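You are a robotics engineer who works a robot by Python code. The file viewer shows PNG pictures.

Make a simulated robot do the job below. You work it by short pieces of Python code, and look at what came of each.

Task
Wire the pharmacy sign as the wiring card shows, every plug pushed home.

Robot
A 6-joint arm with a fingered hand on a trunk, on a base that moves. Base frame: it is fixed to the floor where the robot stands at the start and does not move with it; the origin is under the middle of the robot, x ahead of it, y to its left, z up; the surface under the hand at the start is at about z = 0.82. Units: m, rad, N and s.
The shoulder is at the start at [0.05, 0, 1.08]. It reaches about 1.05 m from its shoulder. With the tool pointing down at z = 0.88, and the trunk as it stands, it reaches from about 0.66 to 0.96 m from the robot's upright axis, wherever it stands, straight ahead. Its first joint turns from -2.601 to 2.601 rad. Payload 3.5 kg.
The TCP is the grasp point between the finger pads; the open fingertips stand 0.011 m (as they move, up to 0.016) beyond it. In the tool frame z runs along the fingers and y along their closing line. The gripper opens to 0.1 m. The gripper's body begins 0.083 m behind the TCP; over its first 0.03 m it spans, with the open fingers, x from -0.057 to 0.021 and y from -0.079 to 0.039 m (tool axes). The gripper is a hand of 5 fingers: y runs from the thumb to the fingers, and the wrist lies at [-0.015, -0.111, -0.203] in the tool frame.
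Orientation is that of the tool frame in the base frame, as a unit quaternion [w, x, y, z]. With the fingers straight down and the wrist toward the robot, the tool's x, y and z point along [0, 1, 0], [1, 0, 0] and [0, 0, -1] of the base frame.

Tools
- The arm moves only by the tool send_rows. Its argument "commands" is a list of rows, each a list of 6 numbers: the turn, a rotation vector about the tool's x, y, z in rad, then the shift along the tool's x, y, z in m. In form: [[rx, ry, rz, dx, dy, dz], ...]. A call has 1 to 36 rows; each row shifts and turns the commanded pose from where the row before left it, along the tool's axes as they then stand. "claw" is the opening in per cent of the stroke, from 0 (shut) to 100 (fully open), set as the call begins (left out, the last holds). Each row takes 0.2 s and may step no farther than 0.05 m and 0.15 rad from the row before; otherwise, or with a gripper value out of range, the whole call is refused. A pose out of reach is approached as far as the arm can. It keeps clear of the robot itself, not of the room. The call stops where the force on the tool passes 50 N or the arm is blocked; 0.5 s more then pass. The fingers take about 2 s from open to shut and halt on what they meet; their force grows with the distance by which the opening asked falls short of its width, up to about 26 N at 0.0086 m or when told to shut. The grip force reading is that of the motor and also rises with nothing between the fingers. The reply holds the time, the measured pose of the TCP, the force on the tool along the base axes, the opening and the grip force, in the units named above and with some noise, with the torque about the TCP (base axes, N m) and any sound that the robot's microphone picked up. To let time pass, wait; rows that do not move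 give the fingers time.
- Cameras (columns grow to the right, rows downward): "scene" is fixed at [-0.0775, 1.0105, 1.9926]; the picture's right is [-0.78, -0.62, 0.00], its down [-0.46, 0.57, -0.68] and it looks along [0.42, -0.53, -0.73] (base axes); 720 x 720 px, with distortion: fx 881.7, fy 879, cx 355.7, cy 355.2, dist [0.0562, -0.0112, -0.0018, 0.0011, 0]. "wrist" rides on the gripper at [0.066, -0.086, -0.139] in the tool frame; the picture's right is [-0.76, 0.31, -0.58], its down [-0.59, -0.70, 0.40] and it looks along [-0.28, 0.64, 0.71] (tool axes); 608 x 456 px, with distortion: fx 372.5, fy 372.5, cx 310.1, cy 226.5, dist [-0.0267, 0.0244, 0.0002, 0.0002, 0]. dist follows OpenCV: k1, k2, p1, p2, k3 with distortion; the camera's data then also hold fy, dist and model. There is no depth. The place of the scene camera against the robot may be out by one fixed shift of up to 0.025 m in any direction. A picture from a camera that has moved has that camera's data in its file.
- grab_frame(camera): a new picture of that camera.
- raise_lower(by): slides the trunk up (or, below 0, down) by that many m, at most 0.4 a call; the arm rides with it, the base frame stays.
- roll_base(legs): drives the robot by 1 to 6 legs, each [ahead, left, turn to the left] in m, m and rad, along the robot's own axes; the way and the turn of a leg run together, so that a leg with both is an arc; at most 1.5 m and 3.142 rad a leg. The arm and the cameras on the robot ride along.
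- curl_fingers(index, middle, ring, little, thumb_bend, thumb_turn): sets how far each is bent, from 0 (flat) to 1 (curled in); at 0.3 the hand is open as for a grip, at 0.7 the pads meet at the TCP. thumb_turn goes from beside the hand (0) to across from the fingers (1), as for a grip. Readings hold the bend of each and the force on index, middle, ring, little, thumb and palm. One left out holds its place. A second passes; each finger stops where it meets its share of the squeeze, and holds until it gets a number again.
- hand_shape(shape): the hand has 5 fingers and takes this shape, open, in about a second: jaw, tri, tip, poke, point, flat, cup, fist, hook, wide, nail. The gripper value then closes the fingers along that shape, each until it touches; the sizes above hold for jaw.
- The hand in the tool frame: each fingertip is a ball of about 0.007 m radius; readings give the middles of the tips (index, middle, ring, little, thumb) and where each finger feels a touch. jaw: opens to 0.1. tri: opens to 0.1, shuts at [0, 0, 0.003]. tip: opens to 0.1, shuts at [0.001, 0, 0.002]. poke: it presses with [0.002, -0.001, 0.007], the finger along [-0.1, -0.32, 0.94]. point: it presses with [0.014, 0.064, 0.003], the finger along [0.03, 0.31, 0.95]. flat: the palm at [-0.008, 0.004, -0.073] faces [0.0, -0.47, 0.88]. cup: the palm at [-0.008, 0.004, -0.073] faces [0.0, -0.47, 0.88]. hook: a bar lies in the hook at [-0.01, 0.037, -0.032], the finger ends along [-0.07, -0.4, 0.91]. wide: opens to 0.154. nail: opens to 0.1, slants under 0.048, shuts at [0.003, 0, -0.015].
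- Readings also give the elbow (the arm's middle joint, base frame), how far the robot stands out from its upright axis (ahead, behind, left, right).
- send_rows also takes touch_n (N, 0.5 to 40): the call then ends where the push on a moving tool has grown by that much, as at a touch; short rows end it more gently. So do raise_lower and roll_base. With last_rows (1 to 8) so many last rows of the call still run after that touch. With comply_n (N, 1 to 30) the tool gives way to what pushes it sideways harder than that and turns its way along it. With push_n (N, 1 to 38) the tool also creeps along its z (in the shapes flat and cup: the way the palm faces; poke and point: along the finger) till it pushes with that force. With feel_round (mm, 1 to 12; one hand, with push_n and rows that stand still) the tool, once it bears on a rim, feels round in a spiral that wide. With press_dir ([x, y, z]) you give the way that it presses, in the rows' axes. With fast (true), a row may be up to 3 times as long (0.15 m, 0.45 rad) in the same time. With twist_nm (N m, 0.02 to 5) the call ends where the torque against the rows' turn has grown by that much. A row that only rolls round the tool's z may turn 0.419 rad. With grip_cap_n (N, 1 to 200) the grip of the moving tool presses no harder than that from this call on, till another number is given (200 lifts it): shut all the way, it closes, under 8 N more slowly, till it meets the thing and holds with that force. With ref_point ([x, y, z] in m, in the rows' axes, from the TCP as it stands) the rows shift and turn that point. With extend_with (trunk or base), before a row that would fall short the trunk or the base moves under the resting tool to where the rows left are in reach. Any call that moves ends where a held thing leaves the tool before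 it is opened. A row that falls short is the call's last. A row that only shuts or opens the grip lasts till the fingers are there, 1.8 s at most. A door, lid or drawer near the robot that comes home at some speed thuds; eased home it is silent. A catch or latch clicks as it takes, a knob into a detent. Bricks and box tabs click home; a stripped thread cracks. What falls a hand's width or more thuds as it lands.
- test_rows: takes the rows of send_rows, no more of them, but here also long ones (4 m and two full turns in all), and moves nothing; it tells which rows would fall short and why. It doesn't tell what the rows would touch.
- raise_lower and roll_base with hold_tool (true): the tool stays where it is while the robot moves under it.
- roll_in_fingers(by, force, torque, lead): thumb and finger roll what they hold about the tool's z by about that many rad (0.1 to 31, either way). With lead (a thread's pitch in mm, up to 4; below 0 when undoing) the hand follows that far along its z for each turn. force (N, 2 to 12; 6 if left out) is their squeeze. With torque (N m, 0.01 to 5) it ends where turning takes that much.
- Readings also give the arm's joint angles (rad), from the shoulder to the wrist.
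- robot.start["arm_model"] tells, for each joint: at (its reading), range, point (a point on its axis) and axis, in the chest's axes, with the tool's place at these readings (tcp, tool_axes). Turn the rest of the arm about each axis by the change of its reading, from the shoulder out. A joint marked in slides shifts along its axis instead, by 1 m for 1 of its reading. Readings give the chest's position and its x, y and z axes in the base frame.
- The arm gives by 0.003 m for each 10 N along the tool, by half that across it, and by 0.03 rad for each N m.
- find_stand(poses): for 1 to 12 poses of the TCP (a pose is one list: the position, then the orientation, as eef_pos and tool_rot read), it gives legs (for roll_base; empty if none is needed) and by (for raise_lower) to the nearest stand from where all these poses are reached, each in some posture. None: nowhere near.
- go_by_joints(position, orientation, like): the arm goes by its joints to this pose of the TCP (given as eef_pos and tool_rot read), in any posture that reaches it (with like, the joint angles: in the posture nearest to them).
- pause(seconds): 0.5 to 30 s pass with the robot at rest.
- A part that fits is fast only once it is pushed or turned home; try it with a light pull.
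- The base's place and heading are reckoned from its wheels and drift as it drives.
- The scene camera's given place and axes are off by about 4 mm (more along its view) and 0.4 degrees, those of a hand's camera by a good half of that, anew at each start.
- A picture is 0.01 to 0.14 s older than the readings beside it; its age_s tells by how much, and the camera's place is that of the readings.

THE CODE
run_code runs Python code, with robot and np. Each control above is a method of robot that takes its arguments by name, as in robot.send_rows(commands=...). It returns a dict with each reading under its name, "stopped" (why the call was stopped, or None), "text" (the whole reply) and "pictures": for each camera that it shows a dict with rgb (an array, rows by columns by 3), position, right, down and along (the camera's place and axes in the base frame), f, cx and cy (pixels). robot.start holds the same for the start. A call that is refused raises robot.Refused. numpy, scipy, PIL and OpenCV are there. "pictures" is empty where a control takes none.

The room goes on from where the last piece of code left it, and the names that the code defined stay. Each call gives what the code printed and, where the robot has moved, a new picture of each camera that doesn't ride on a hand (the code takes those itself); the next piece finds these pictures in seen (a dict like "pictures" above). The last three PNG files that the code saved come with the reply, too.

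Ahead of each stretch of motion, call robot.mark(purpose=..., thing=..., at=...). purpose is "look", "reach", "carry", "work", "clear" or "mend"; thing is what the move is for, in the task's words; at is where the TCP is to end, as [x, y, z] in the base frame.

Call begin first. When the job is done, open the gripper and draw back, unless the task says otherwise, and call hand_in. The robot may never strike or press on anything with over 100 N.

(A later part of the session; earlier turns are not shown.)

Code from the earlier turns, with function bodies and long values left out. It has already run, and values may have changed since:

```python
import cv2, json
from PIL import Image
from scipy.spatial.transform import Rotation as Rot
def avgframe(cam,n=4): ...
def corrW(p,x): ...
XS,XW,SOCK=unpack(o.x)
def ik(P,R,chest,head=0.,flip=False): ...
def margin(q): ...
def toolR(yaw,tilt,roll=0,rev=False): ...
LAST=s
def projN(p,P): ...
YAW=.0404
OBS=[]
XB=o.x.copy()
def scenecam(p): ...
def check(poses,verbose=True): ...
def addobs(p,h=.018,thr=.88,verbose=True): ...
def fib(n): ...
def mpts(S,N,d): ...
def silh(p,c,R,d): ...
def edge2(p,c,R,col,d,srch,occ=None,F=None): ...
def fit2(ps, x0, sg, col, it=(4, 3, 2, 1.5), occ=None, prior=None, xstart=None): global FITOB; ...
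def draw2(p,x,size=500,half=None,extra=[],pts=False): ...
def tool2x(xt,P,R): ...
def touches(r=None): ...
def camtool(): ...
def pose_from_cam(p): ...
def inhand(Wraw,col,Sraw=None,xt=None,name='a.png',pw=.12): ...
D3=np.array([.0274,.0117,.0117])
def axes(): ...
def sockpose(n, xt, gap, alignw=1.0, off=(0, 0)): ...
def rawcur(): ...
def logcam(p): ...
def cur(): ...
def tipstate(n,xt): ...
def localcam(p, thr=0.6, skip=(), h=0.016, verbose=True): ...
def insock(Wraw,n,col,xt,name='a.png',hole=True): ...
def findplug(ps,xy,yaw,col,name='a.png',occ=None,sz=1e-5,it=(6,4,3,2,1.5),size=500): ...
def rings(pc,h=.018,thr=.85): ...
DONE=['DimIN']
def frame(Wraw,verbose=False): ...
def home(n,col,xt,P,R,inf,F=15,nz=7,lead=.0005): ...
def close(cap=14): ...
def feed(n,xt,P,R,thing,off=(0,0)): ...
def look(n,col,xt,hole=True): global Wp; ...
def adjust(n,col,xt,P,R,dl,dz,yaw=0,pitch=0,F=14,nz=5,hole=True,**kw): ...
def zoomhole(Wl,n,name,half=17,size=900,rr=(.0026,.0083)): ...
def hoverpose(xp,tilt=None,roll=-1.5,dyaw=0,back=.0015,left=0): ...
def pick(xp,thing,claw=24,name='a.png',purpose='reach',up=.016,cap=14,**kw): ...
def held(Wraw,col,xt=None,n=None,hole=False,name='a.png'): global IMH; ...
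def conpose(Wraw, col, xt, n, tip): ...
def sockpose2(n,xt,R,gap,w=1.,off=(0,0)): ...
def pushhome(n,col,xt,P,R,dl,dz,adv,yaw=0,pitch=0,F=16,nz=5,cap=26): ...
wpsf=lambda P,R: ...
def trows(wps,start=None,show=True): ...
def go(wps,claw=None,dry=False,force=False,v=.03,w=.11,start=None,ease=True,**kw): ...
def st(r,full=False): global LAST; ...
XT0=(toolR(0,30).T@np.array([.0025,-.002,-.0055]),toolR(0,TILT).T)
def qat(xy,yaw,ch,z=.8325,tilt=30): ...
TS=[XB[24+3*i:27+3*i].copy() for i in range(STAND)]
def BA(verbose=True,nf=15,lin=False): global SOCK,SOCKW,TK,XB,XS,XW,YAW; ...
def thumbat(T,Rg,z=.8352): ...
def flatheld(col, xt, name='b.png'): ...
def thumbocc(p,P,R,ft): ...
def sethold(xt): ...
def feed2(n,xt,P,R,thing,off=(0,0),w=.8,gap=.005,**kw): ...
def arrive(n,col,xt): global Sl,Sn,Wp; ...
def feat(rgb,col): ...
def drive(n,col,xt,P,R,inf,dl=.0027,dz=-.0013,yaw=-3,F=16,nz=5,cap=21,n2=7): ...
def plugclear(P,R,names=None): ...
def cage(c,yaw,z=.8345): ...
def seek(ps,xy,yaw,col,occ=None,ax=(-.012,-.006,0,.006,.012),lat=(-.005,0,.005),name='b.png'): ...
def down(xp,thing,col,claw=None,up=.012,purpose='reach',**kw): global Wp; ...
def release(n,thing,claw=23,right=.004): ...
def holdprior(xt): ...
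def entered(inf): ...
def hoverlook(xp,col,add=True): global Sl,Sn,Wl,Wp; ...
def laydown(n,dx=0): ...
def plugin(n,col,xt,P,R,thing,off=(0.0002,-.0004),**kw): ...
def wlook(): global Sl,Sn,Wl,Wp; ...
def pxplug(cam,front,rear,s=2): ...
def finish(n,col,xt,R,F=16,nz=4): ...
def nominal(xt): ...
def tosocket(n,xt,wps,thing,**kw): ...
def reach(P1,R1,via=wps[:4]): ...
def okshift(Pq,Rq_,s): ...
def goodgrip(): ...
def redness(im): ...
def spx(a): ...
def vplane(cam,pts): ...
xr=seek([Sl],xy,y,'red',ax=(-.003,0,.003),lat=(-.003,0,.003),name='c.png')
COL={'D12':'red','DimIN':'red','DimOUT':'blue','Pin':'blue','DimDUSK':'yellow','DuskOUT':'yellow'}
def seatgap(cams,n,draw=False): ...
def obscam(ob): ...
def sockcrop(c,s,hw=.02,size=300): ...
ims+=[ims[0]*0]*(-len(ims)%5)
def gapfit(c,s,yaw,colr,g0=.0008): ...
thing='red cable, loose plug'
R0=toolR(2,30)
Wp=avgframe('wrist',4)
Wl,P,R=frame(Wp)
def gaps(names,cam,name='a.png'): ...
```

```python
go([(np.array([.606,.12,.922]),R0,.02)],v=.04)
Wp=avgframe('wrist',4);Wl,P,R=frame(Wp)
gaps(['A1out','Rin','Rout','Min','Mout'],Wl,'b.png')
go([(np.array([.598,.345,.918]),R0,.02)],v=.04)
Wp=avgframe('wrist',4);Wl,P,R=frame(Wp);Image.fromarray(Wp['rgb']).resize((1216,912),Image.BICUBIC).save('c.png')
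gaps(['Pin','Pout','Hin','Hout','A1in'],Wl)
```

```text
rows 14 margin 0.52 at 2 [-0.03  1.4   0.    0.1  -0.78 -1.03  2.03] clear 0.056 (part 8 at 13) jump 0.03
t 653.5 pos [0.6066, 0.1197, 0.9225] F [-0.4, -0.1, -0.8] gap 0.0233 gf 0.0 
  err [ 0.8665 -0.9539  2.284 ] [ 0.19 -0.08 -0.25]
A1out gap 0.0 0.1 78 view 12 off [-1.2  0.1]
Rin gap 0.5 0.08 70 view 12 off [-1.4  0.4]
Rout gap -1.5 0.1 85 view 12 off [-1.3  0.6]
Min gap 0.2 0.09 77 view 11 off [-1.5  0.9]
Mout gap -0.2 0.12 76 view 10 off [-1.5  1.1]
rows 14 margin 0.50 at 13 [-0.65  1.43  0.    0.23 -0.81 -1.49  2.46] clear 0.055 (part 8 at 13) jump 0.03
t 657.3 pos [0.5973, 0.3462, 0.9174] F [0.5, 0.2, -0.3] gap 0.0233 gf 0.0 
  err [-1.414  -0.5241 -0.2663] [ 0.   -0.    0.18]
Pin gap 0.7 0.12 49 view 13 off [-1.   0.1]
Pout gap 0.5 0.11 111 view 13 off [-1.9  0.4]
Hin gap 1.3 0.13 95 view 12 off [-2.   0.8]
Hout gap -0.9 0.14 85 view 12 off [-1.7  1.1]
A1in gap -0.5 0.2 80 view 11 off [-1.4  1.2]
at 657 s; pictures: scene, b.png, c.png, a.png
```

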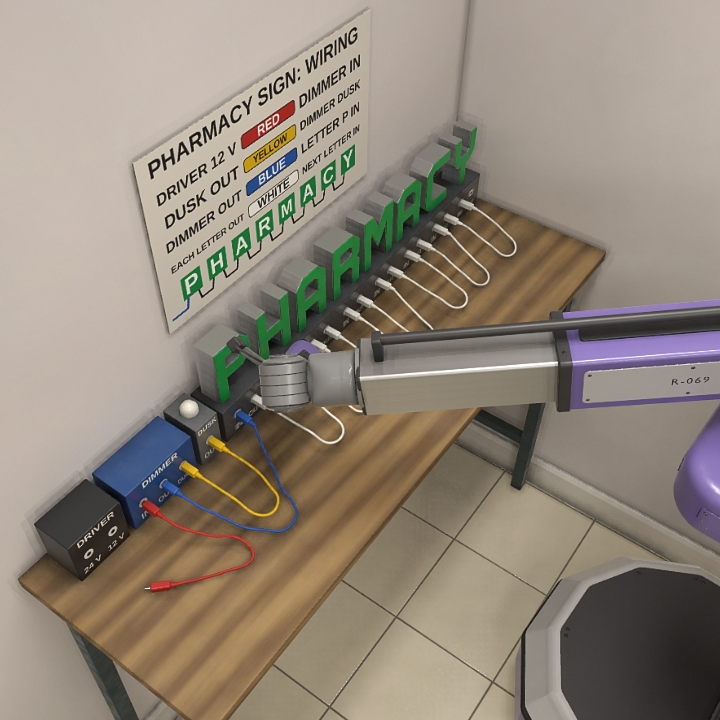

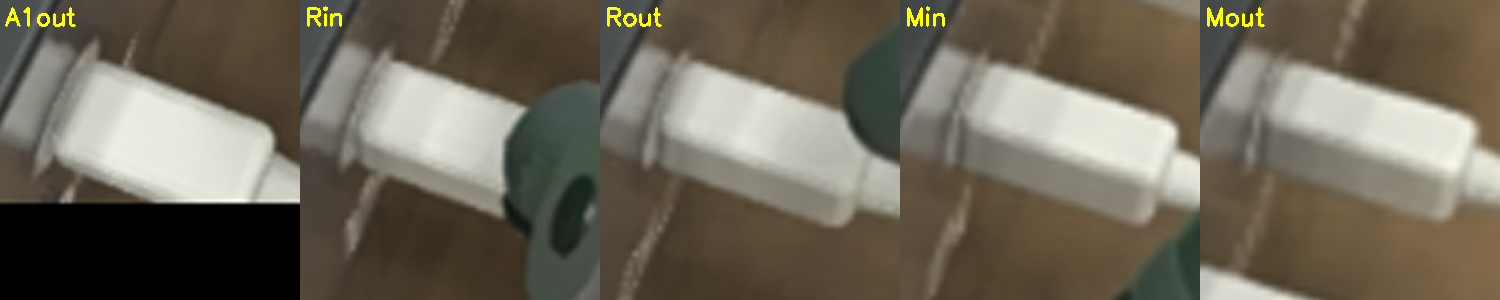

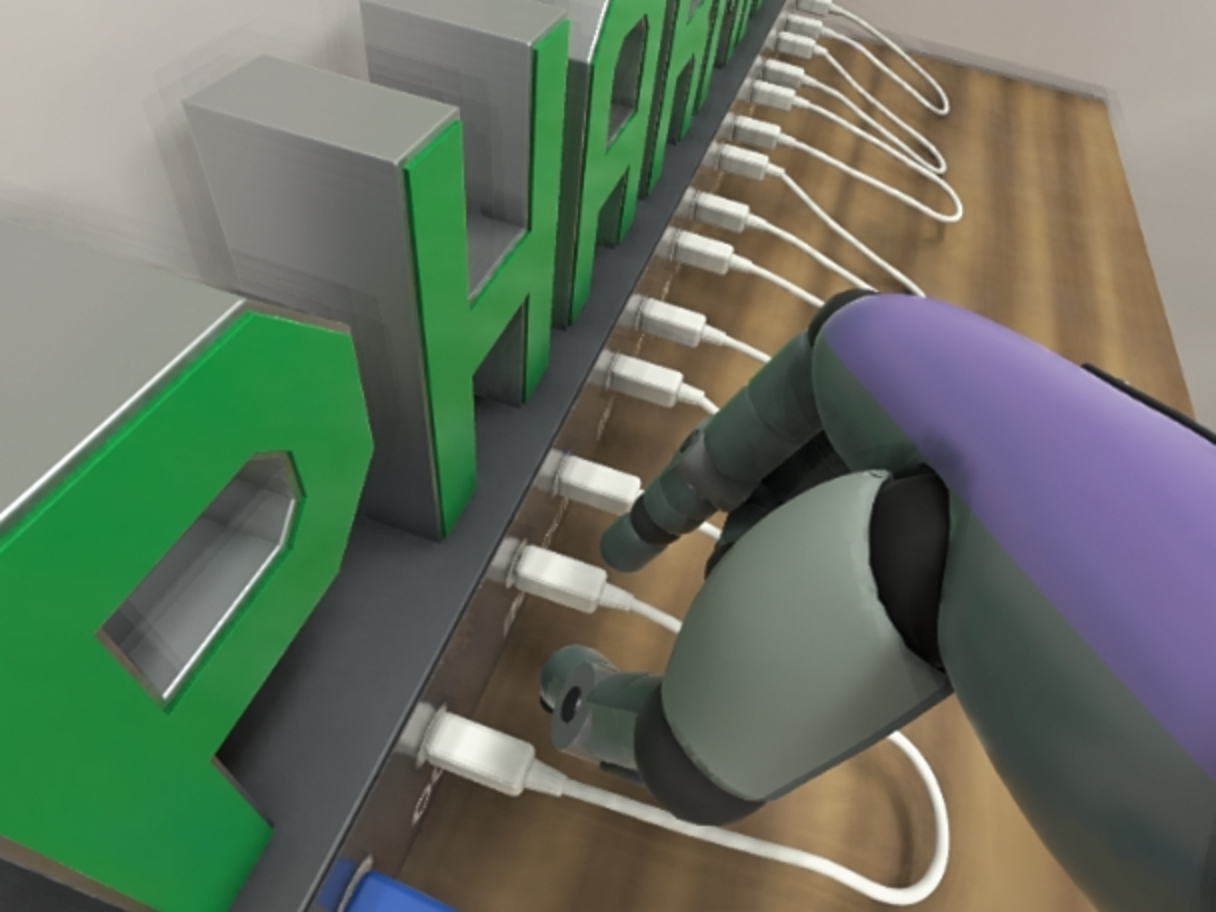

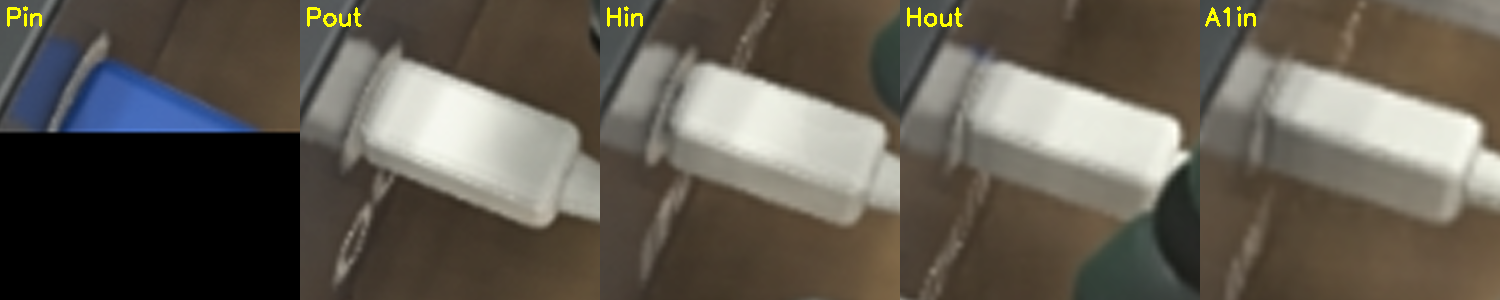

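```python
n='Hin';col='white';d,l,Z=axes();thing='white plug in letter H IN'
xh,g,e,nn=gapfit(Wl,SOCK[n],YAW,col);print(xh[:3],SOCK[n])
c=xh[:3].copy();c[2]=SOCK[n][2];Rg=toolR(np.degrees(YAW)+1,30,0)
Pt=c-d*.003+l*.0008+Z*.0035
robot.mark(purpose='mend',thing=thing,at=Pt.tolist())
go([(Pt+[-.008,.002,.026],Rg,.012),(Pt,Rg,.005)],claw=26,v=.02)
Wp=avgframe('wrist',3);Wl,P,R=frame(Wp);Image.fromarray(Wp['rgb']).resize((1216,912),Image.BICUBIC).save('c.png')
x,e,nn=fit2([Wl],[*c,YAW,0,0,*D3],[.003,.003,.0008,.01,.01,.03,1e-6,1e-6,1e-6],col,it=(5,3,2,1.5),occ=[thumbocc(Wl,P,R,LAST['fingertips'])])
v=x[:3]-P;print('plug from TCP',np.array([v@d,v@l,v[2]])*1000,e,nn,LAST['finger forces']);Image.fromarray(draw2(Wl,x,600,pts=True)).save('a.png')
```

```text
[0.6189 0.313  0.8661] [0.6338 0.315  0.8653]
rows 11 margin 0.50 at 10 [-0.59  1.36  0.    0.23 -0.82 -1.39  2.46] clear 0.024 (part 2 at 10) jump 0.02
t 659.9 pos [0.6152, 0.3162, 0.8675] F [0.5, 0.2, 0.4] gap 0.0267 gf 0.1 
  err [ 0.4639  3.2285 -0.9302] [-0.14  0.15  0.22]
plug from TCP [ 2.7852 -1.0564 -2.7553] 0.14 125 [0.0, 0.0, 0.0, 0.0, 0.0, 0.0]
at 660 s; pictures: scene, c.png, a.png
```

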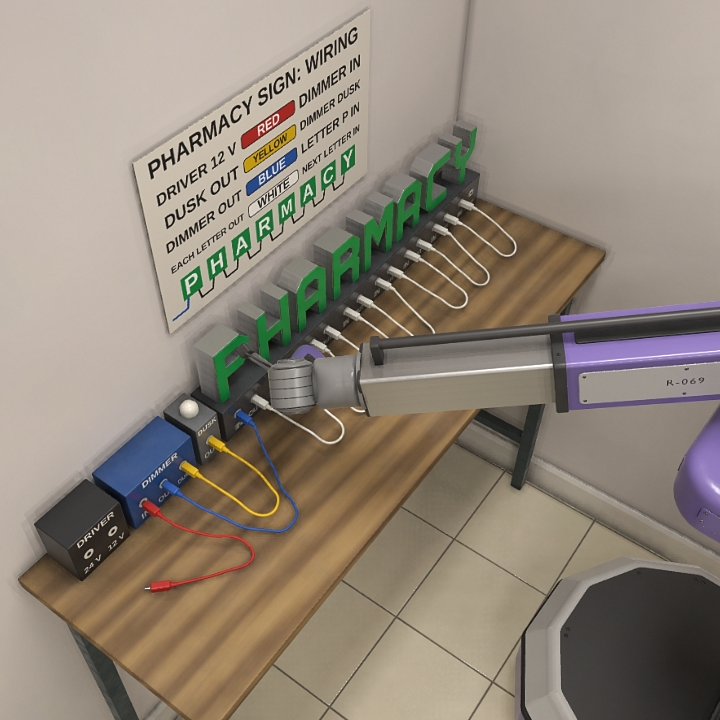

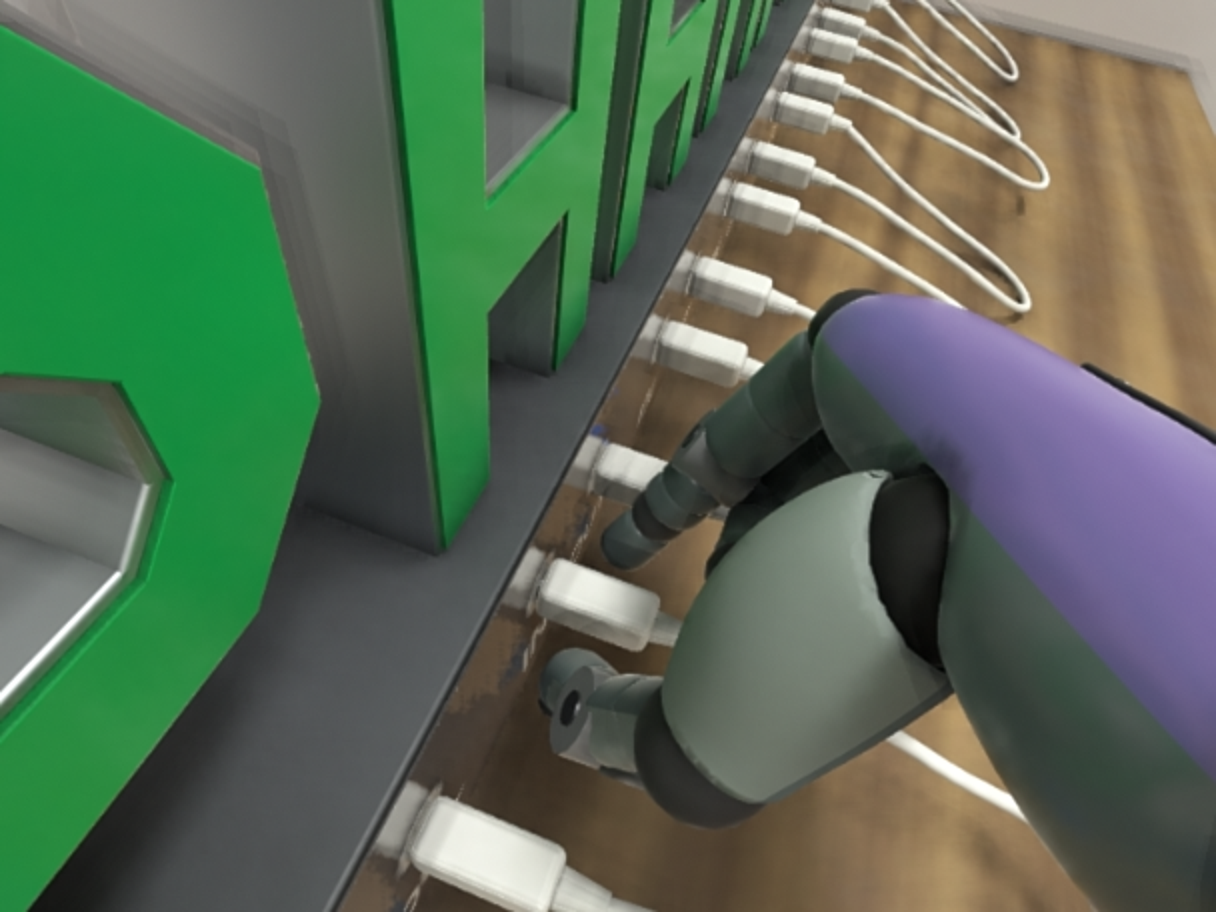

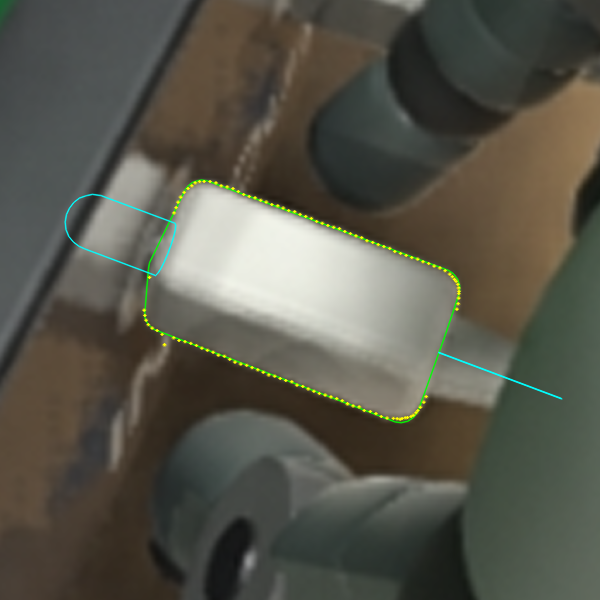

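```python
st(robot.send_rows(commands=[[0]*6],claw=0,grip_cap_n=19));print(LAST['finger forces'],LAST['fingertips'][0],LAST['fingertips'][4],LAST['ft_force'])
def pushin(F=16,dl=.0016,dz=-.001,yaw=-1.5,nz=5,k=5):
    d,l,Z=axes();P,R=cur();rows=[];p0,r0=P,R
    for t in np.arange(1,k+1)/k:
        p,r=P+(l*dl+Z*dz)*t,Rot.from_rotvec(Z*np.radians(yaw)*t).as_matrix()@R
        rows.append([*Rot.from_matrix(r0.T@r).as_rotvec(),*(r0.T@(p-p0))]);p0,r0=p,r
    r=st(robot.send_rows(commands=rows+[[0]*6]*nz,push_n=F,press_dir=(R.T@d).tolist(),grip_cap_n=21));print(LAST['finger forces'],LAST['fingertips'][0],LAST['fingertips'][4]);return r
def zoom(name='a.png'):
    global Wp
    Wp=avgframe('wrist',4);Image.fromarray(cv2.resize(np.ascontiguousarray(Wp['rgb'][230:350,215:345]),None,fx=7,fy=7,interpolation=cv2.INTER_CUBIC)).save(name)
zoom('b.png')
if goodgrip() or min(LAST['finger forces'][0],LAST['finger forces'][4])>7:
    pushin();zoom()
```

```text
t 661.9 pos [0.6152, 0.3161, 0.8674] F [0.3, 0.1, 0.4] gap 0.0062 gf 18.6 
    mean force: [0.07, 0.32, -0.04]
[17.6, 0.1, 0.0, 0.0, 17.7, 0.1] [0.0012, 0.0114, 0.0027] [0.0005, -0.0088, 0.0027] [0.3, 0.1, 0.4]
t 664.2 pos [0.6198, 0.317, 0.8689] F [-16.1, -1.0, 2.8] gap 0.0051 gf 21.2 
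    mean force: [-14.33, -1.66, 2.32]
[20.5, 0.1, 0.0, 0.0, 21.3, 0.1] [0.0012, 0.0116, 0.0036] [-0.0023, -0.0074, 0.0018]
at 664 s; pictures: scene, b.png, a.png
```

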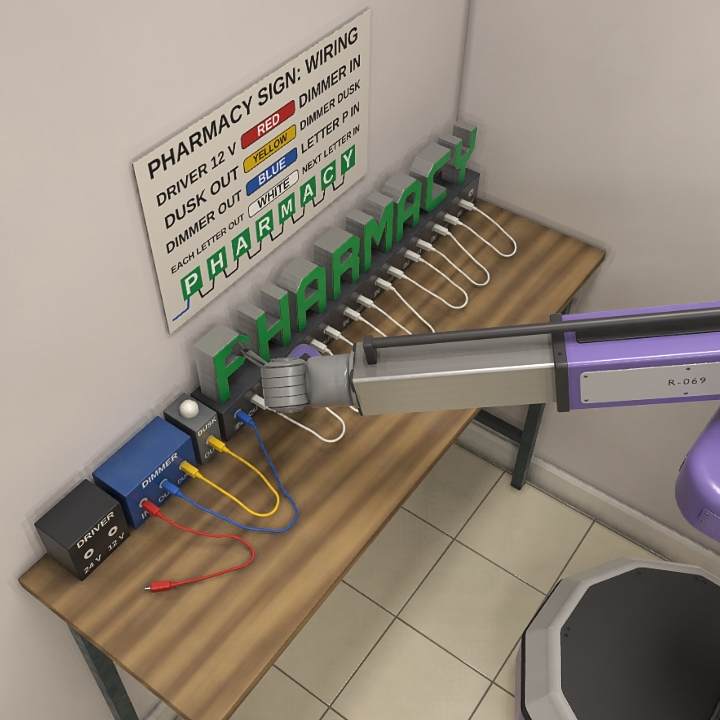

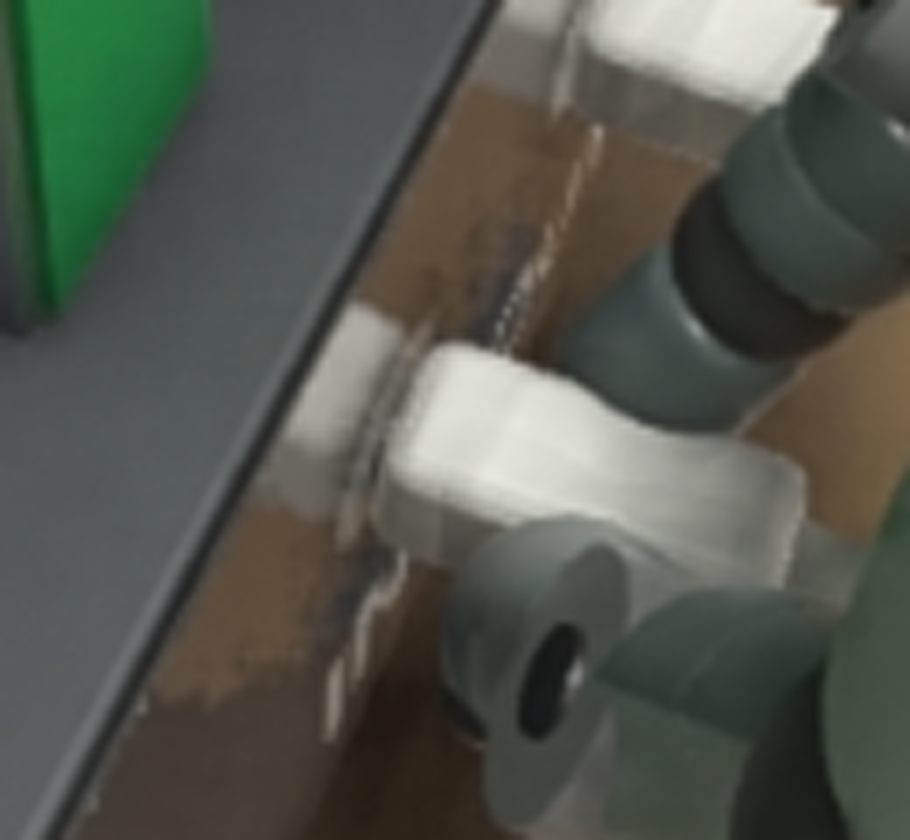

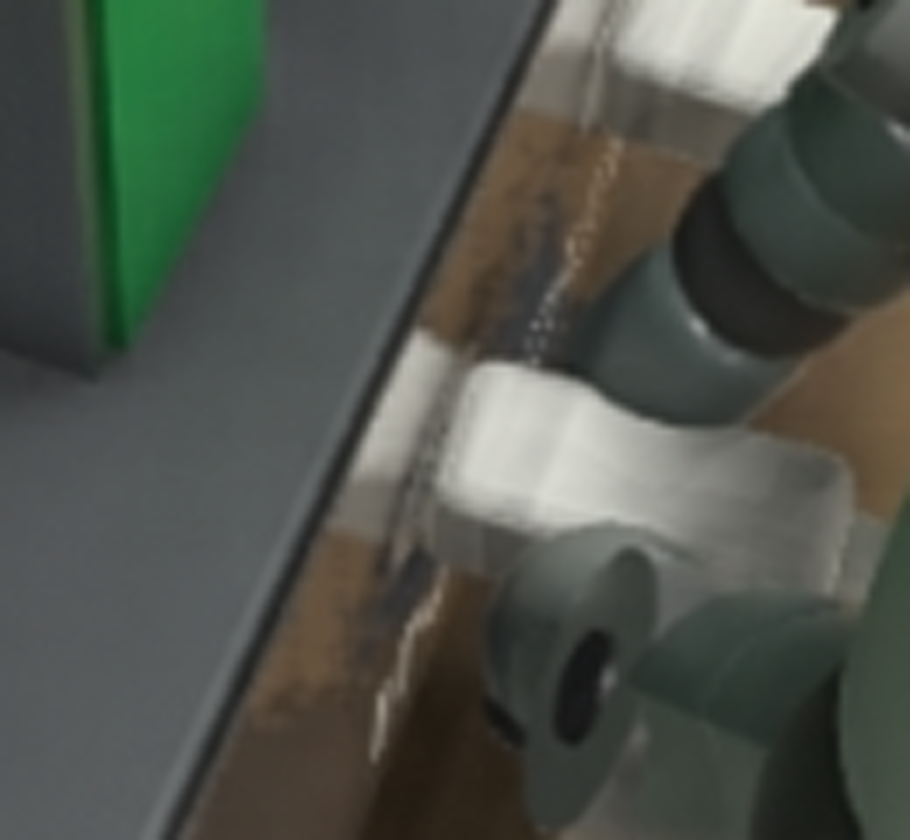

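```python
Wl,P,R=frame(Wp);occ=[thumbocc(Wl,P,R,LAST['fingertips'])]
ims=[]
for k in ('Pout','Hin','Hout','A1in','A1out'):
    x0=[*(SOCK[k]-d*(D3[0]/2+.0008)+(c-SOCK['Hin']+d*.015)*[0,1,0]),YAW,0,0,*D3]
    x,e,nn=fit2([Wl],x0,[.003,.003,.0005,.05,.02,.05,1e-6,1e-6,1e-6],col,it=(4,3,2,1.5),occ=occ);v=x[:3]-SOCK[k]
    print(k,'gap %.2f lat %.2f z %.2f'%((-v@d-D3[0]/2)*1000,v@l*1000,v[2]*1000),np.degrees(x[3:6]-[YAW,0,0]).round(1),e,nn);ims.append(draw2(Wl,x,450,pts=True))
Image.fromarray(np.hstack(ims[:3])).save('a.png');print(LAST['ft_force'],LAST['torque'])
```

```text
Pout gap 0.85 lat 0.81 z 0.15 [-0.7 -0.9  1.6] 0.12 121
Hin gap 1.10 lat -0.29 z 0.12 [ 3.4 -0.3  0. ] 0.15 46
Hout gap 0.81 lat 0.82 z 0.30 [1.1 0.1 1.9] 0.17 44
A1in gap 1.12 lat 1.28 z 0.66 [ 0.1  0.2 -1.6] 0.14 89
A1out gap 1.41 lat 1.00 z 0.20 [-0.6  0.4 -2.4] 0.16 81
[-16.1, -1.0, 2.8] [0.01, 0.02, -0.12]
at 664 s; pictures: a.png
```

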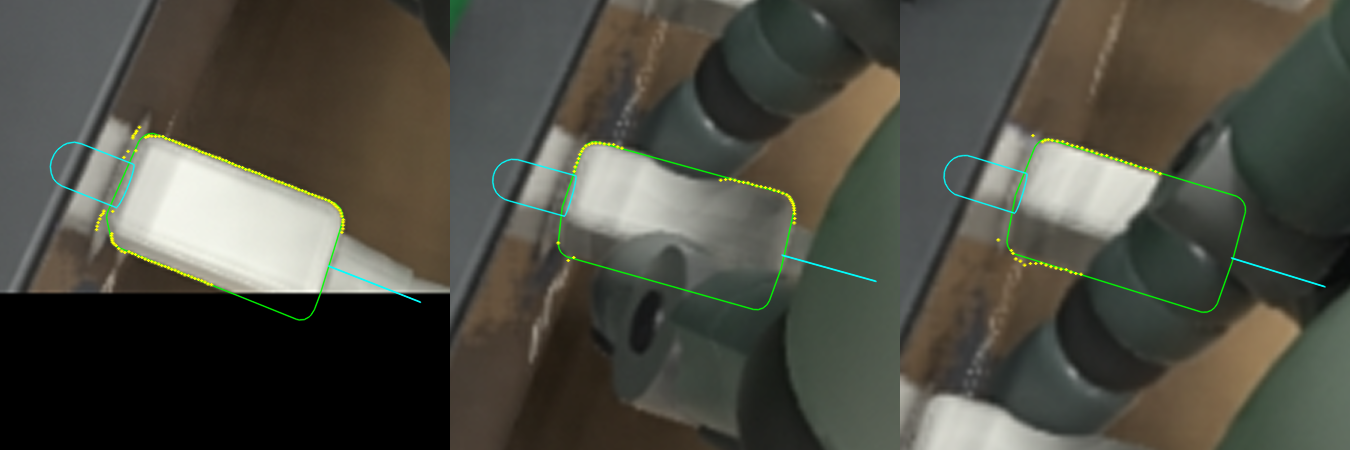

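```python
pushin(F=16,dl=.002,dz=-.0005,yaw=-2,nz=3,k=4);zoom('b.png')
Wl,P,R=frame(Wp);occ=[thumbocc(Wl,P,R,LAST['fingertips'])]
def rowfit(names,occ=None,name='a.png'):
    ims=[]
    for k in names:
        x0=[*(SOCK[k]-d*(D3[0]/2+.0008)),YAW,0,0,*D3]
        x,e,nn=fit2([Wl],x0,[.003,.003,.0005,.05,.02,.05,1e-6,1e-6,1e-6],COL.get(k,'white'),it=(5,3,2,1.5),occ=occ);v=x[:3]-SOCK[k]
        print(k,'gap %.2f lat %.2f z %.2f'%((-v@d-D3[0]/2)*1000,v@l*1000,v[2]*1000),np.degrees(x[3:6]-[YAW,0,0]).round(1),e,nn);ims.append(draw2(Wl,x,400,pts=True))
    Image.fromarray(np.hstack(ims[:4])).save(name)
rowfit(('Pout','Hin','Hout','A1in'),occ);print(LAST['ft_force'],LAST['torque'])
```

```text
t 666.1 pos [0.6212, 0.3191, 0.8703] F [-13.8, -3.2, 1.8] gap 0.0058 gf 20.9 
    mean force: [-13.33, -2.97, 2.86]
[22.2, 0.0, 0.1, 0.1, 20.0, 0.0] [0.0009, 0.0131, 0.003] [-0.0039, -0.0079, 0.0017]
Pout gap 0.75 lat -0.05 z -0.14 [-0.4  0.7  2.3] 0.09 117
Hin gap 0.63 lat -0.76 z 0.27 [1.8 0.1 0.7] 0.17 48
Hout gap -0.81 lat -0.41 z 0.53 [1.3 0.4 2.3] 0.27 50
A1in gap 0.55 lat -0.15 z 0.93 [ 0.2  0.  -1.9] 0.17 91
[-13.8, -3.2, 1.8] [0.01, 0.02, -0.1]
at 666 s; pictures: scene, b.png, a.png
```

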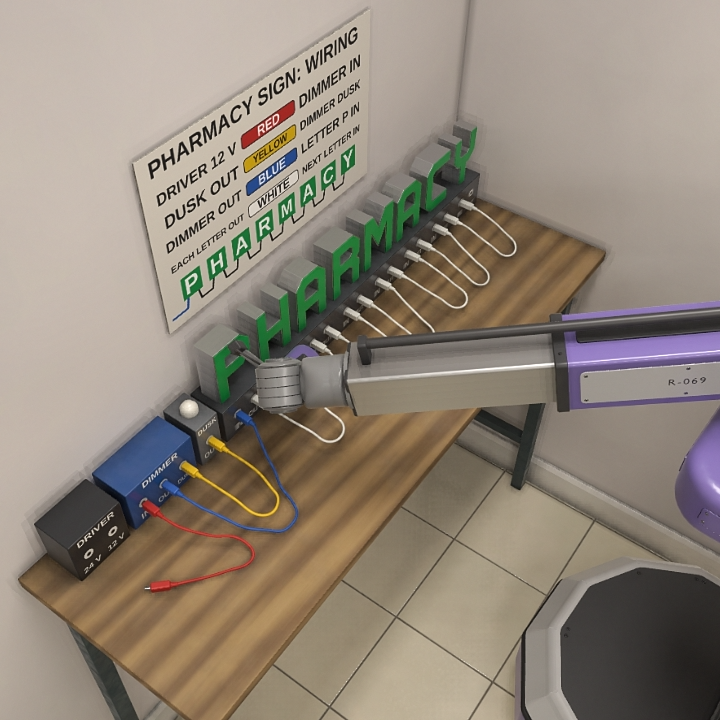

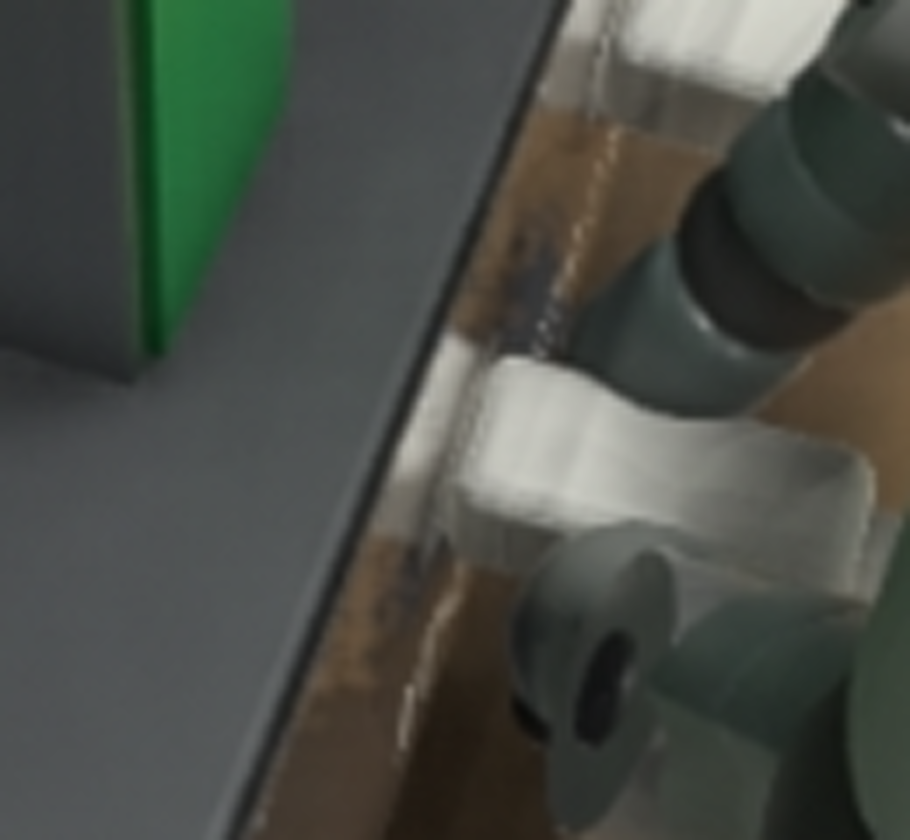

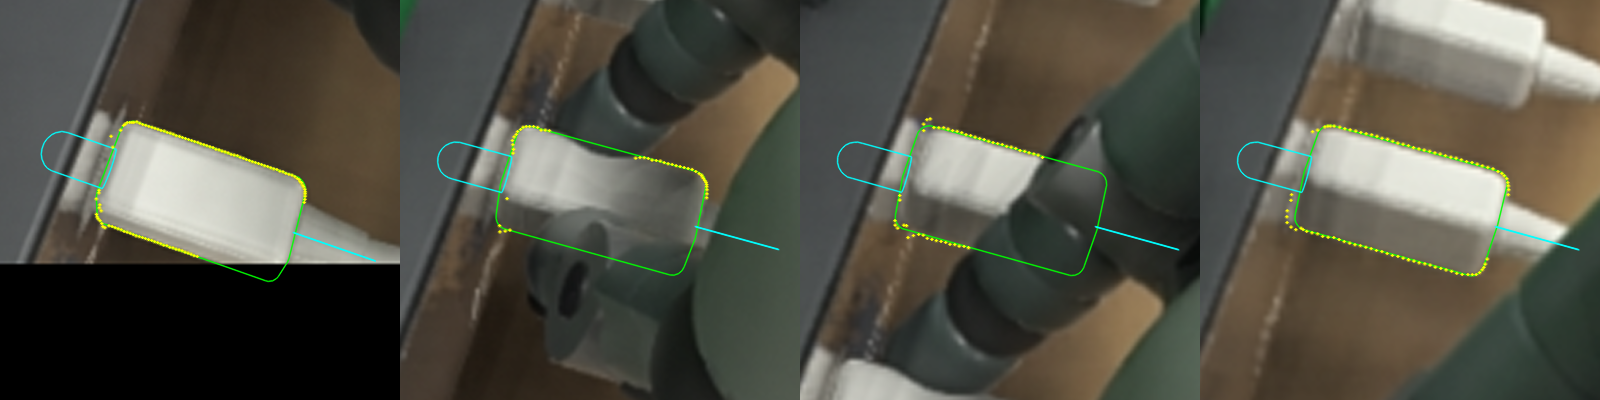

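```python
P,R=release('Hin',thing,claw=24,right=.005);DONE.pop()
go([(P+[-.012,.001,.03],R,.015),(np.array([.588,.325,.918]),toolR(4,30),.01)],claw=26)
Wp=avgframe('wrist',4);Wl,P,R=frame(Wp)
gaps(['Pout','Hin','Hout','A1in','A1out'],Wl)
Pt,Rg,Ph=hoverpose(xr,dyaw=4);print(Pt,Ph)
def quat(R):q=Rot.from_matrix(R).as_quat();return [q[3],*q[:3]]
ch0=np.array(LAST['chest position'])
for dy in (.3,.35,.4,.45):
    c_=ch0+[0,dy,0];o=[]
    for p,r in [(Pt,Rg),(Ph,Rg),sockpose('D12',nominal(XT0),-.012,0),sockpose('DimIN',nominal(XT0),-.012,0)]:
        q=ik(p,r,c_,0);o.append((round(margin(q),2),round(q[3],2),round(q[6],2)))
    print(dy,o)
```

```text
t 667.4 pos [0.621, 0.3138, 0.8665] F [-0.4, -0.8, -0.3] gap 0.026 gf 0.2 
[-0.0005, 0.0187, 0.0037] [-0.0003, -0.0214, 0.0027] [0.0, 0.0, 0.1, 0.0, 0.0, 0.0]
rows 8 margin 0.44 at 0 [-0.59  1.36  0.    0.24 -0.81 -1.44  2.49] clear 0.015 (part 2 at 0) jump 0.02
t 669.4 pos [0.5879, 0.3263, 0.9183] F [0.3, 0.9, -0.6] gap 0.028 gf 0.0 
  err [ 0.5336  1.4468 -0.4066] [-0.25 -0.29 -0.07]
Pout gap -0.1 0.1 112 view 16 off [ 0.  -0.2]
Hin gap 0.0 0.12 94 view 15 off [-0.1 -0.4]
Hout gap -0.2 0.11 83 view 15 off [ 0.  -0.3]
A1in gap -0.3 0.13 76 view 13 off [ 0.1 -0.4]
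A1out gap -0.1 0.12 72 view 12 off [ 0.1 -0.6]
[0.5198 0.6863 0.8327] [0.4982 0.667  0.8622]
0.3 [(np.float64(0.54), np.float64(0.11), np.float64(1.99)), (np.float64(0.35), np.float64(0.07), np.float64(1.95)), (np.float64(0.33), np.float64(0.27), np.float64(2.52)), (np.float64(0.49), np.float64(0.23), np.float64(2.48))]
0.35 [(np.float64(0.4), np.float64(0.08), np.float64(1.94)), (np.float64(0.22), np.float64(0.04), np.float64(1.89)), (np.float64(0.48), np.float64(0.24), np.float64(2.49)), (np.float64(0.55), np.float64(0.21), np.float64(2.45))]
0.4 [(np.float64(0.28), np.float64(0.06), np.float64(1.87)), (np.float64(0.1), np.float64(0.02), np.float64(1.81)), (np.float64(0.55), np.float64(0.21), np.float64(2.46)), (np.float64(0.59), np.float64(0.18), np.float64(2.41))]
0.45 [(np.float64(0.18), np.float64(0.04), np.float64(1.78)), (np.float64(-0.01), np.float64(-0.0), np.float64(1.71)), (np.float64(0.58), np.float64(0.18), np.float64(2.42)), (np.float64(0.64), np.float64(0.16), np.float64(2.37))]
at 669 s; pictures: scene, a.png
```

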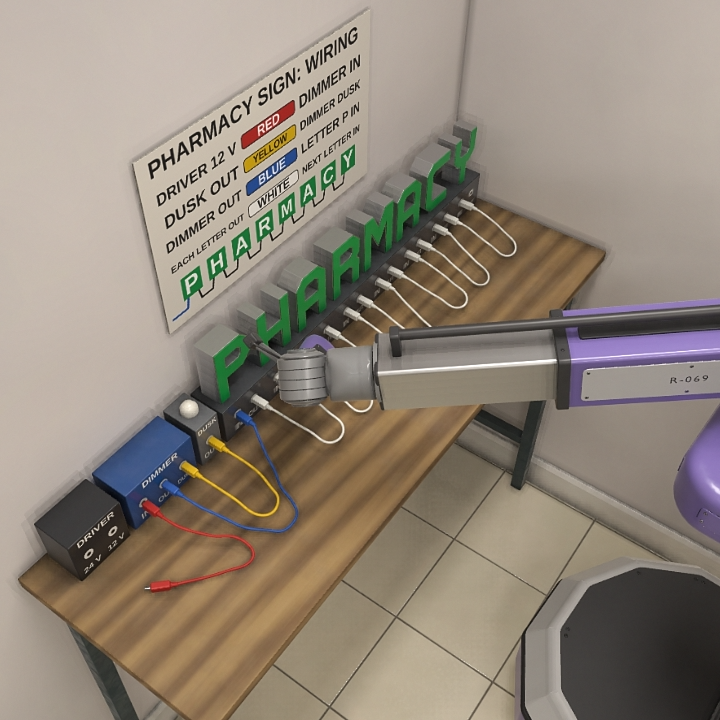

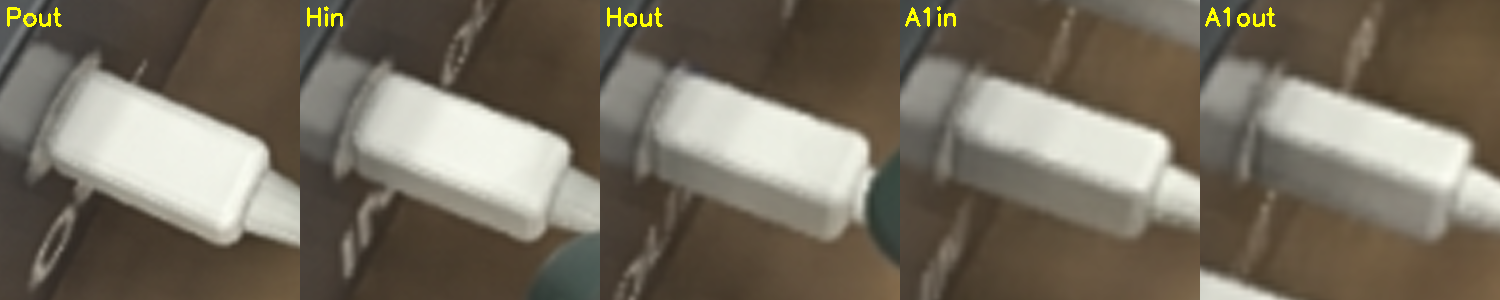

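```python
thing='red cable, loose plug';col='red';n='D12'
robot.mark(purpose='mend',thing=thing,at=Pt.tolist())
go([(np.array([.505,.325,.925]),toolR(42,30,-1.5),.02)],v=.035,w=.13)
r=st(robot.roll_base(legs=[[0,.34,0]]));print(LAST['robot x, y, heading'],LAST['chest position'])
Wp=avgframe('wrist',4);Wn=corrW(Wp,XW);im=cv2.resize(Wp['rgb'],None,fx=2,fy=2,interpolation=cv2.INTER_CUBIC)
for k,s in SOCK.items():
    u=projN(Wn,s)*2+.5
    if 0<u[0]<1216 and 0<u[1]<912:cv2.circle(im,tuple(int(a) for a in u),3,(255,0,255),-1)
Image.fromarray(im).save('c.png')
```

```text
rows 8 margin 0.26 at 7 [-0.63  1.39  0.    0.05 -0.78 -0.95  1.96] clear 0.069 (part 5 at 0) jump 0.09
t 671.3 pos [0.5047, 0.3268, 0.9261] F [-0.3, 0.3, -1.2] gap 0.028 gf 0.1 
  err [-0.9241 -0.1868 -0.1723] [ 0.08  0.27 -0.02]
t 673.6 pos [0.5015, 0.6599, 0.9265] F [0.3, 0.1, -0.3] gap 0.028 gf 0.0 
[-0.135, 0.3591, 0.004] [-0.1326, 0.3609, 1.1884]
at 674 s; pictures: scene, c.png
```

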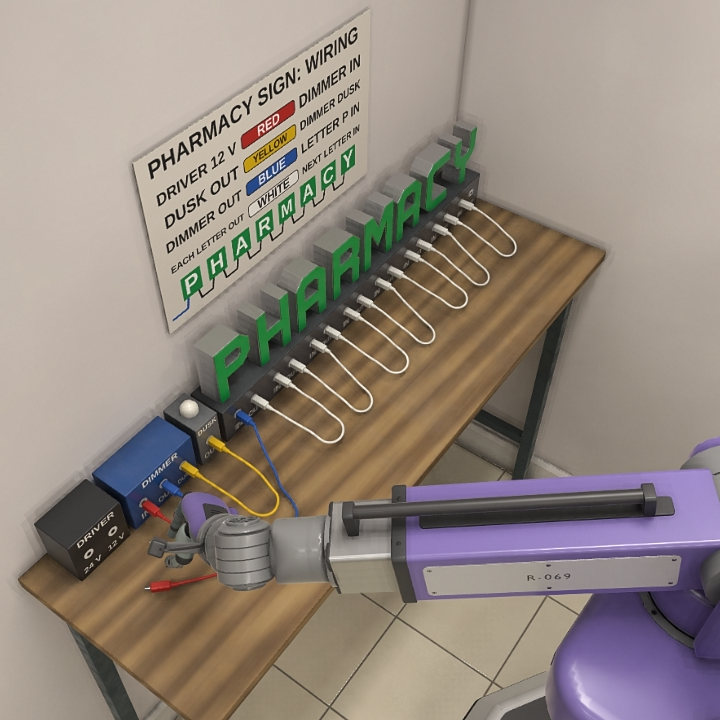

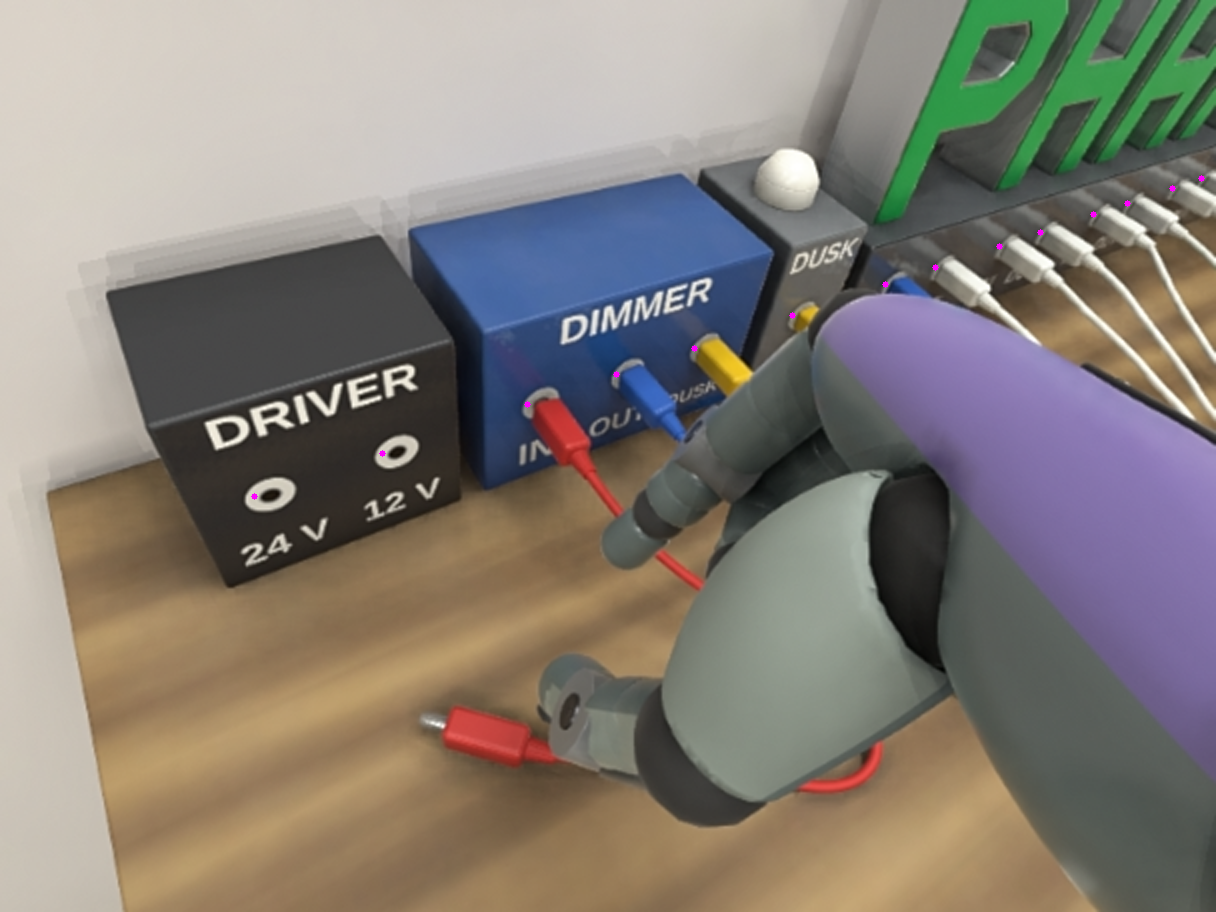

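```python
STAND=5;yaw_old=YAW
dd=rings(corrW(Wp,XW),.022,.85);print(dd)
OBS.append(dict(p=Wp,k=STAND,uv=dd));BA(True,lin=True);print(np.degrees(yaw_old),SOCK['D12'],SOCK['DimIN'])
Wl,P,R=frame(Wp);Sn=avgframe('scene',3);Sl=scenecam(Sn)
rowfit(('DimIN','DimOUT','Pout','Hin','Hout','A1in'),None,'b.png')
xy,y=pxplug(Wl,(446,724),(526,745));print(xy,y)
xq=seek([Wl],xy,y,col,None,ax=(-.003,0,.003),lat=(-.002,0,.002),name='a.png')
_=seek([Sl],xy,y,col,None,ax=(-.003,0,.003),lat=(-.002,0,.002),name=None)
```

```text
{'D24': array([134.9215, 247.025 ]), 'D12': array([198.0861, 225.5819])}
BA 52.1 825 XW [-1.138  -1.2296 -1.0997  2.3494 -0.3249  0.3049] row [0.6296 0.4135 0.0402 0.8653 0.098  0.04  ] T [-1.0999 -5.6095 -0.454 ] yaw 2.28 d [-0.0034 -0.0145 -0.02    0.0311 -0.0171 -0.0009]
2.296207661464905 [0.6179 0.6776 0.8653] [0.6202 0.6177 0.8653]
DimIN gap 3.43 lat 0.44 z 0.22 [-1.3 -0.5  6.3] 0.21 74
DimOUT gap 1.37 lat 0.03 z 0.09 [ 2.5 -0.1 -1.3] 0.26 56
Pout gap 0.94 lat 0.66 z 0.12 [-0.5  0.1 -2.7] 0.17 52
Hin gap 1.05 lat 0.85 z 0.15 [-0.1  0.4 -3.5] 0.13 53
Hout gap 0.70 lat 0.44 z 0.18 [ 0.5 -0.2 -4.1] 0.19 51
A1in gap 0.85 lat 0.32 z 0.12 [-0.3  0.1 -2.5] 0.15 50
[0.52   0.6845] 48.25345271722555
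plug [0.5204 0.6846 0.8258] yaw 47.2 0.11 95
plug [0.5206 0.6845 0.8258] yaw 46.9 0.07 51
at 674 s; pictures: b.png, a.png
```

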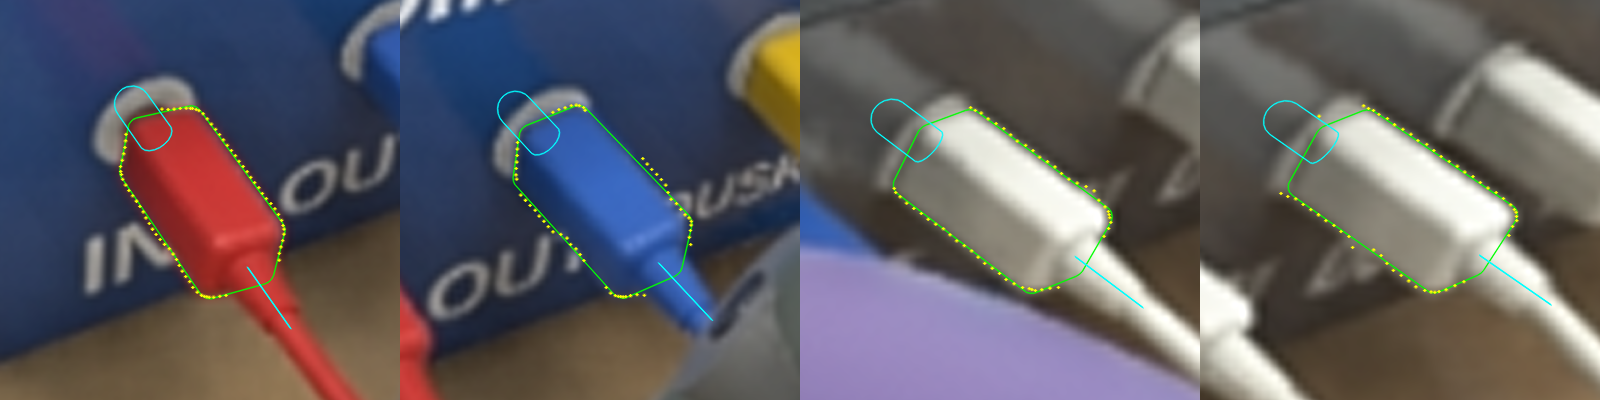

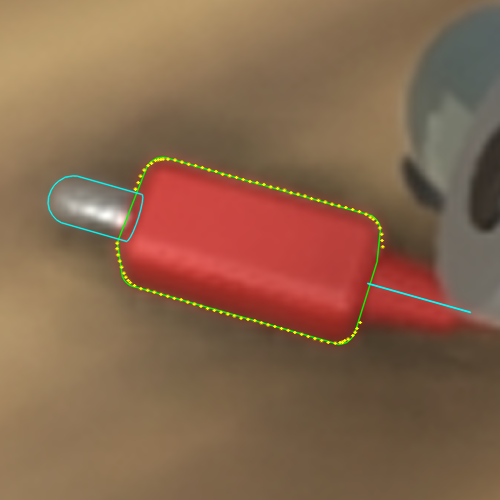

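```python
Pt,Rg,Ph=hoverpose(xq,dyaw=4)
robot.mark(purpose='mend',thing=thing,at=Pt.tolist())
go([(Ph,Rg,.02)],claw=26)
xp=hoverlook(xq,col)
if np.linalg.norm(xp[:2]-xq[:2])<.003:
    ok,xq=down(xp,thing,col,up=.014,back=.0015,left=.0008,dyaw=4,purpose='mend')
    print(ok,xq)
    if ok:
        close(15);xt=flatheld(col,XT0,'a.png');holdprior(xt);print(goodgrip())
```

```text
rows 6 margin 0.25 at 2 [-0.61  1.33  0.    0.05 -0.78 -0.85  1.93] clear 0.039 (part 7 at 5) jump 0.06
t 675.1 pos [0.4982, 0.6612, 0.8616] F [-0.6, -0.2, 0.2] gap 0.028 gf 0.0 
  err [ 0.1974  0.1417 -0.6297] [-0.16 -0.14  0.05]
plug [0.5209 0.6838 0.8258] yaw 47.4 0.07 110
rows 13 margin 0.28 at 0 [-0.59  1.26  0.    0.06 -0.8  -0.73  1.91] clear 0.003 (part 7 at 12) jump 0.01
t 678.3 pos [0.5189, 0.6816, 0.834] F [0.5, 0.1, -1.0] gap 0.0286 gf 0.1 STOP stopped in row 13: the force on the tool changed by as much as
  err [0.8855 0.2164 6.9931] [ 0.25  0.28 -0.14]
plug [0.521  0.6842 0.8258] yaw 47.3 0.16 126
z 0.8336 hand off [1.2 0.5 0.6] dyaw -0.1 [0.0, 0.1, 0.0, 0.0, 0.0, 0.0] [-0.0004, 0.0213, 0.0044] [-0.0003, -0.0214, 0.0027]
True [ 0.521   0.6842  0.8258  0.8248 -0.     -0.      0.0274  0.0117  0.0117]
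t 680.5 pos [0.5195, 0.6812, 0.8325] F [-0.3, 0.2, 2.1] gap 0.014 gf 7.8 
[6.8, 0.0, 0.0, 0.1, 8.6, 0.0] [0.0018, 0.0139, 0.0032] [0.0007, -0.0079, 0.0031]
flat in hand [ 3.  -4.4 -6.3] ypr [ 0.6 -0.4 -0.8] z 0.8259 0.14 55
False
at 681 s; pictures: scene, c.png, b.png, a.png
```

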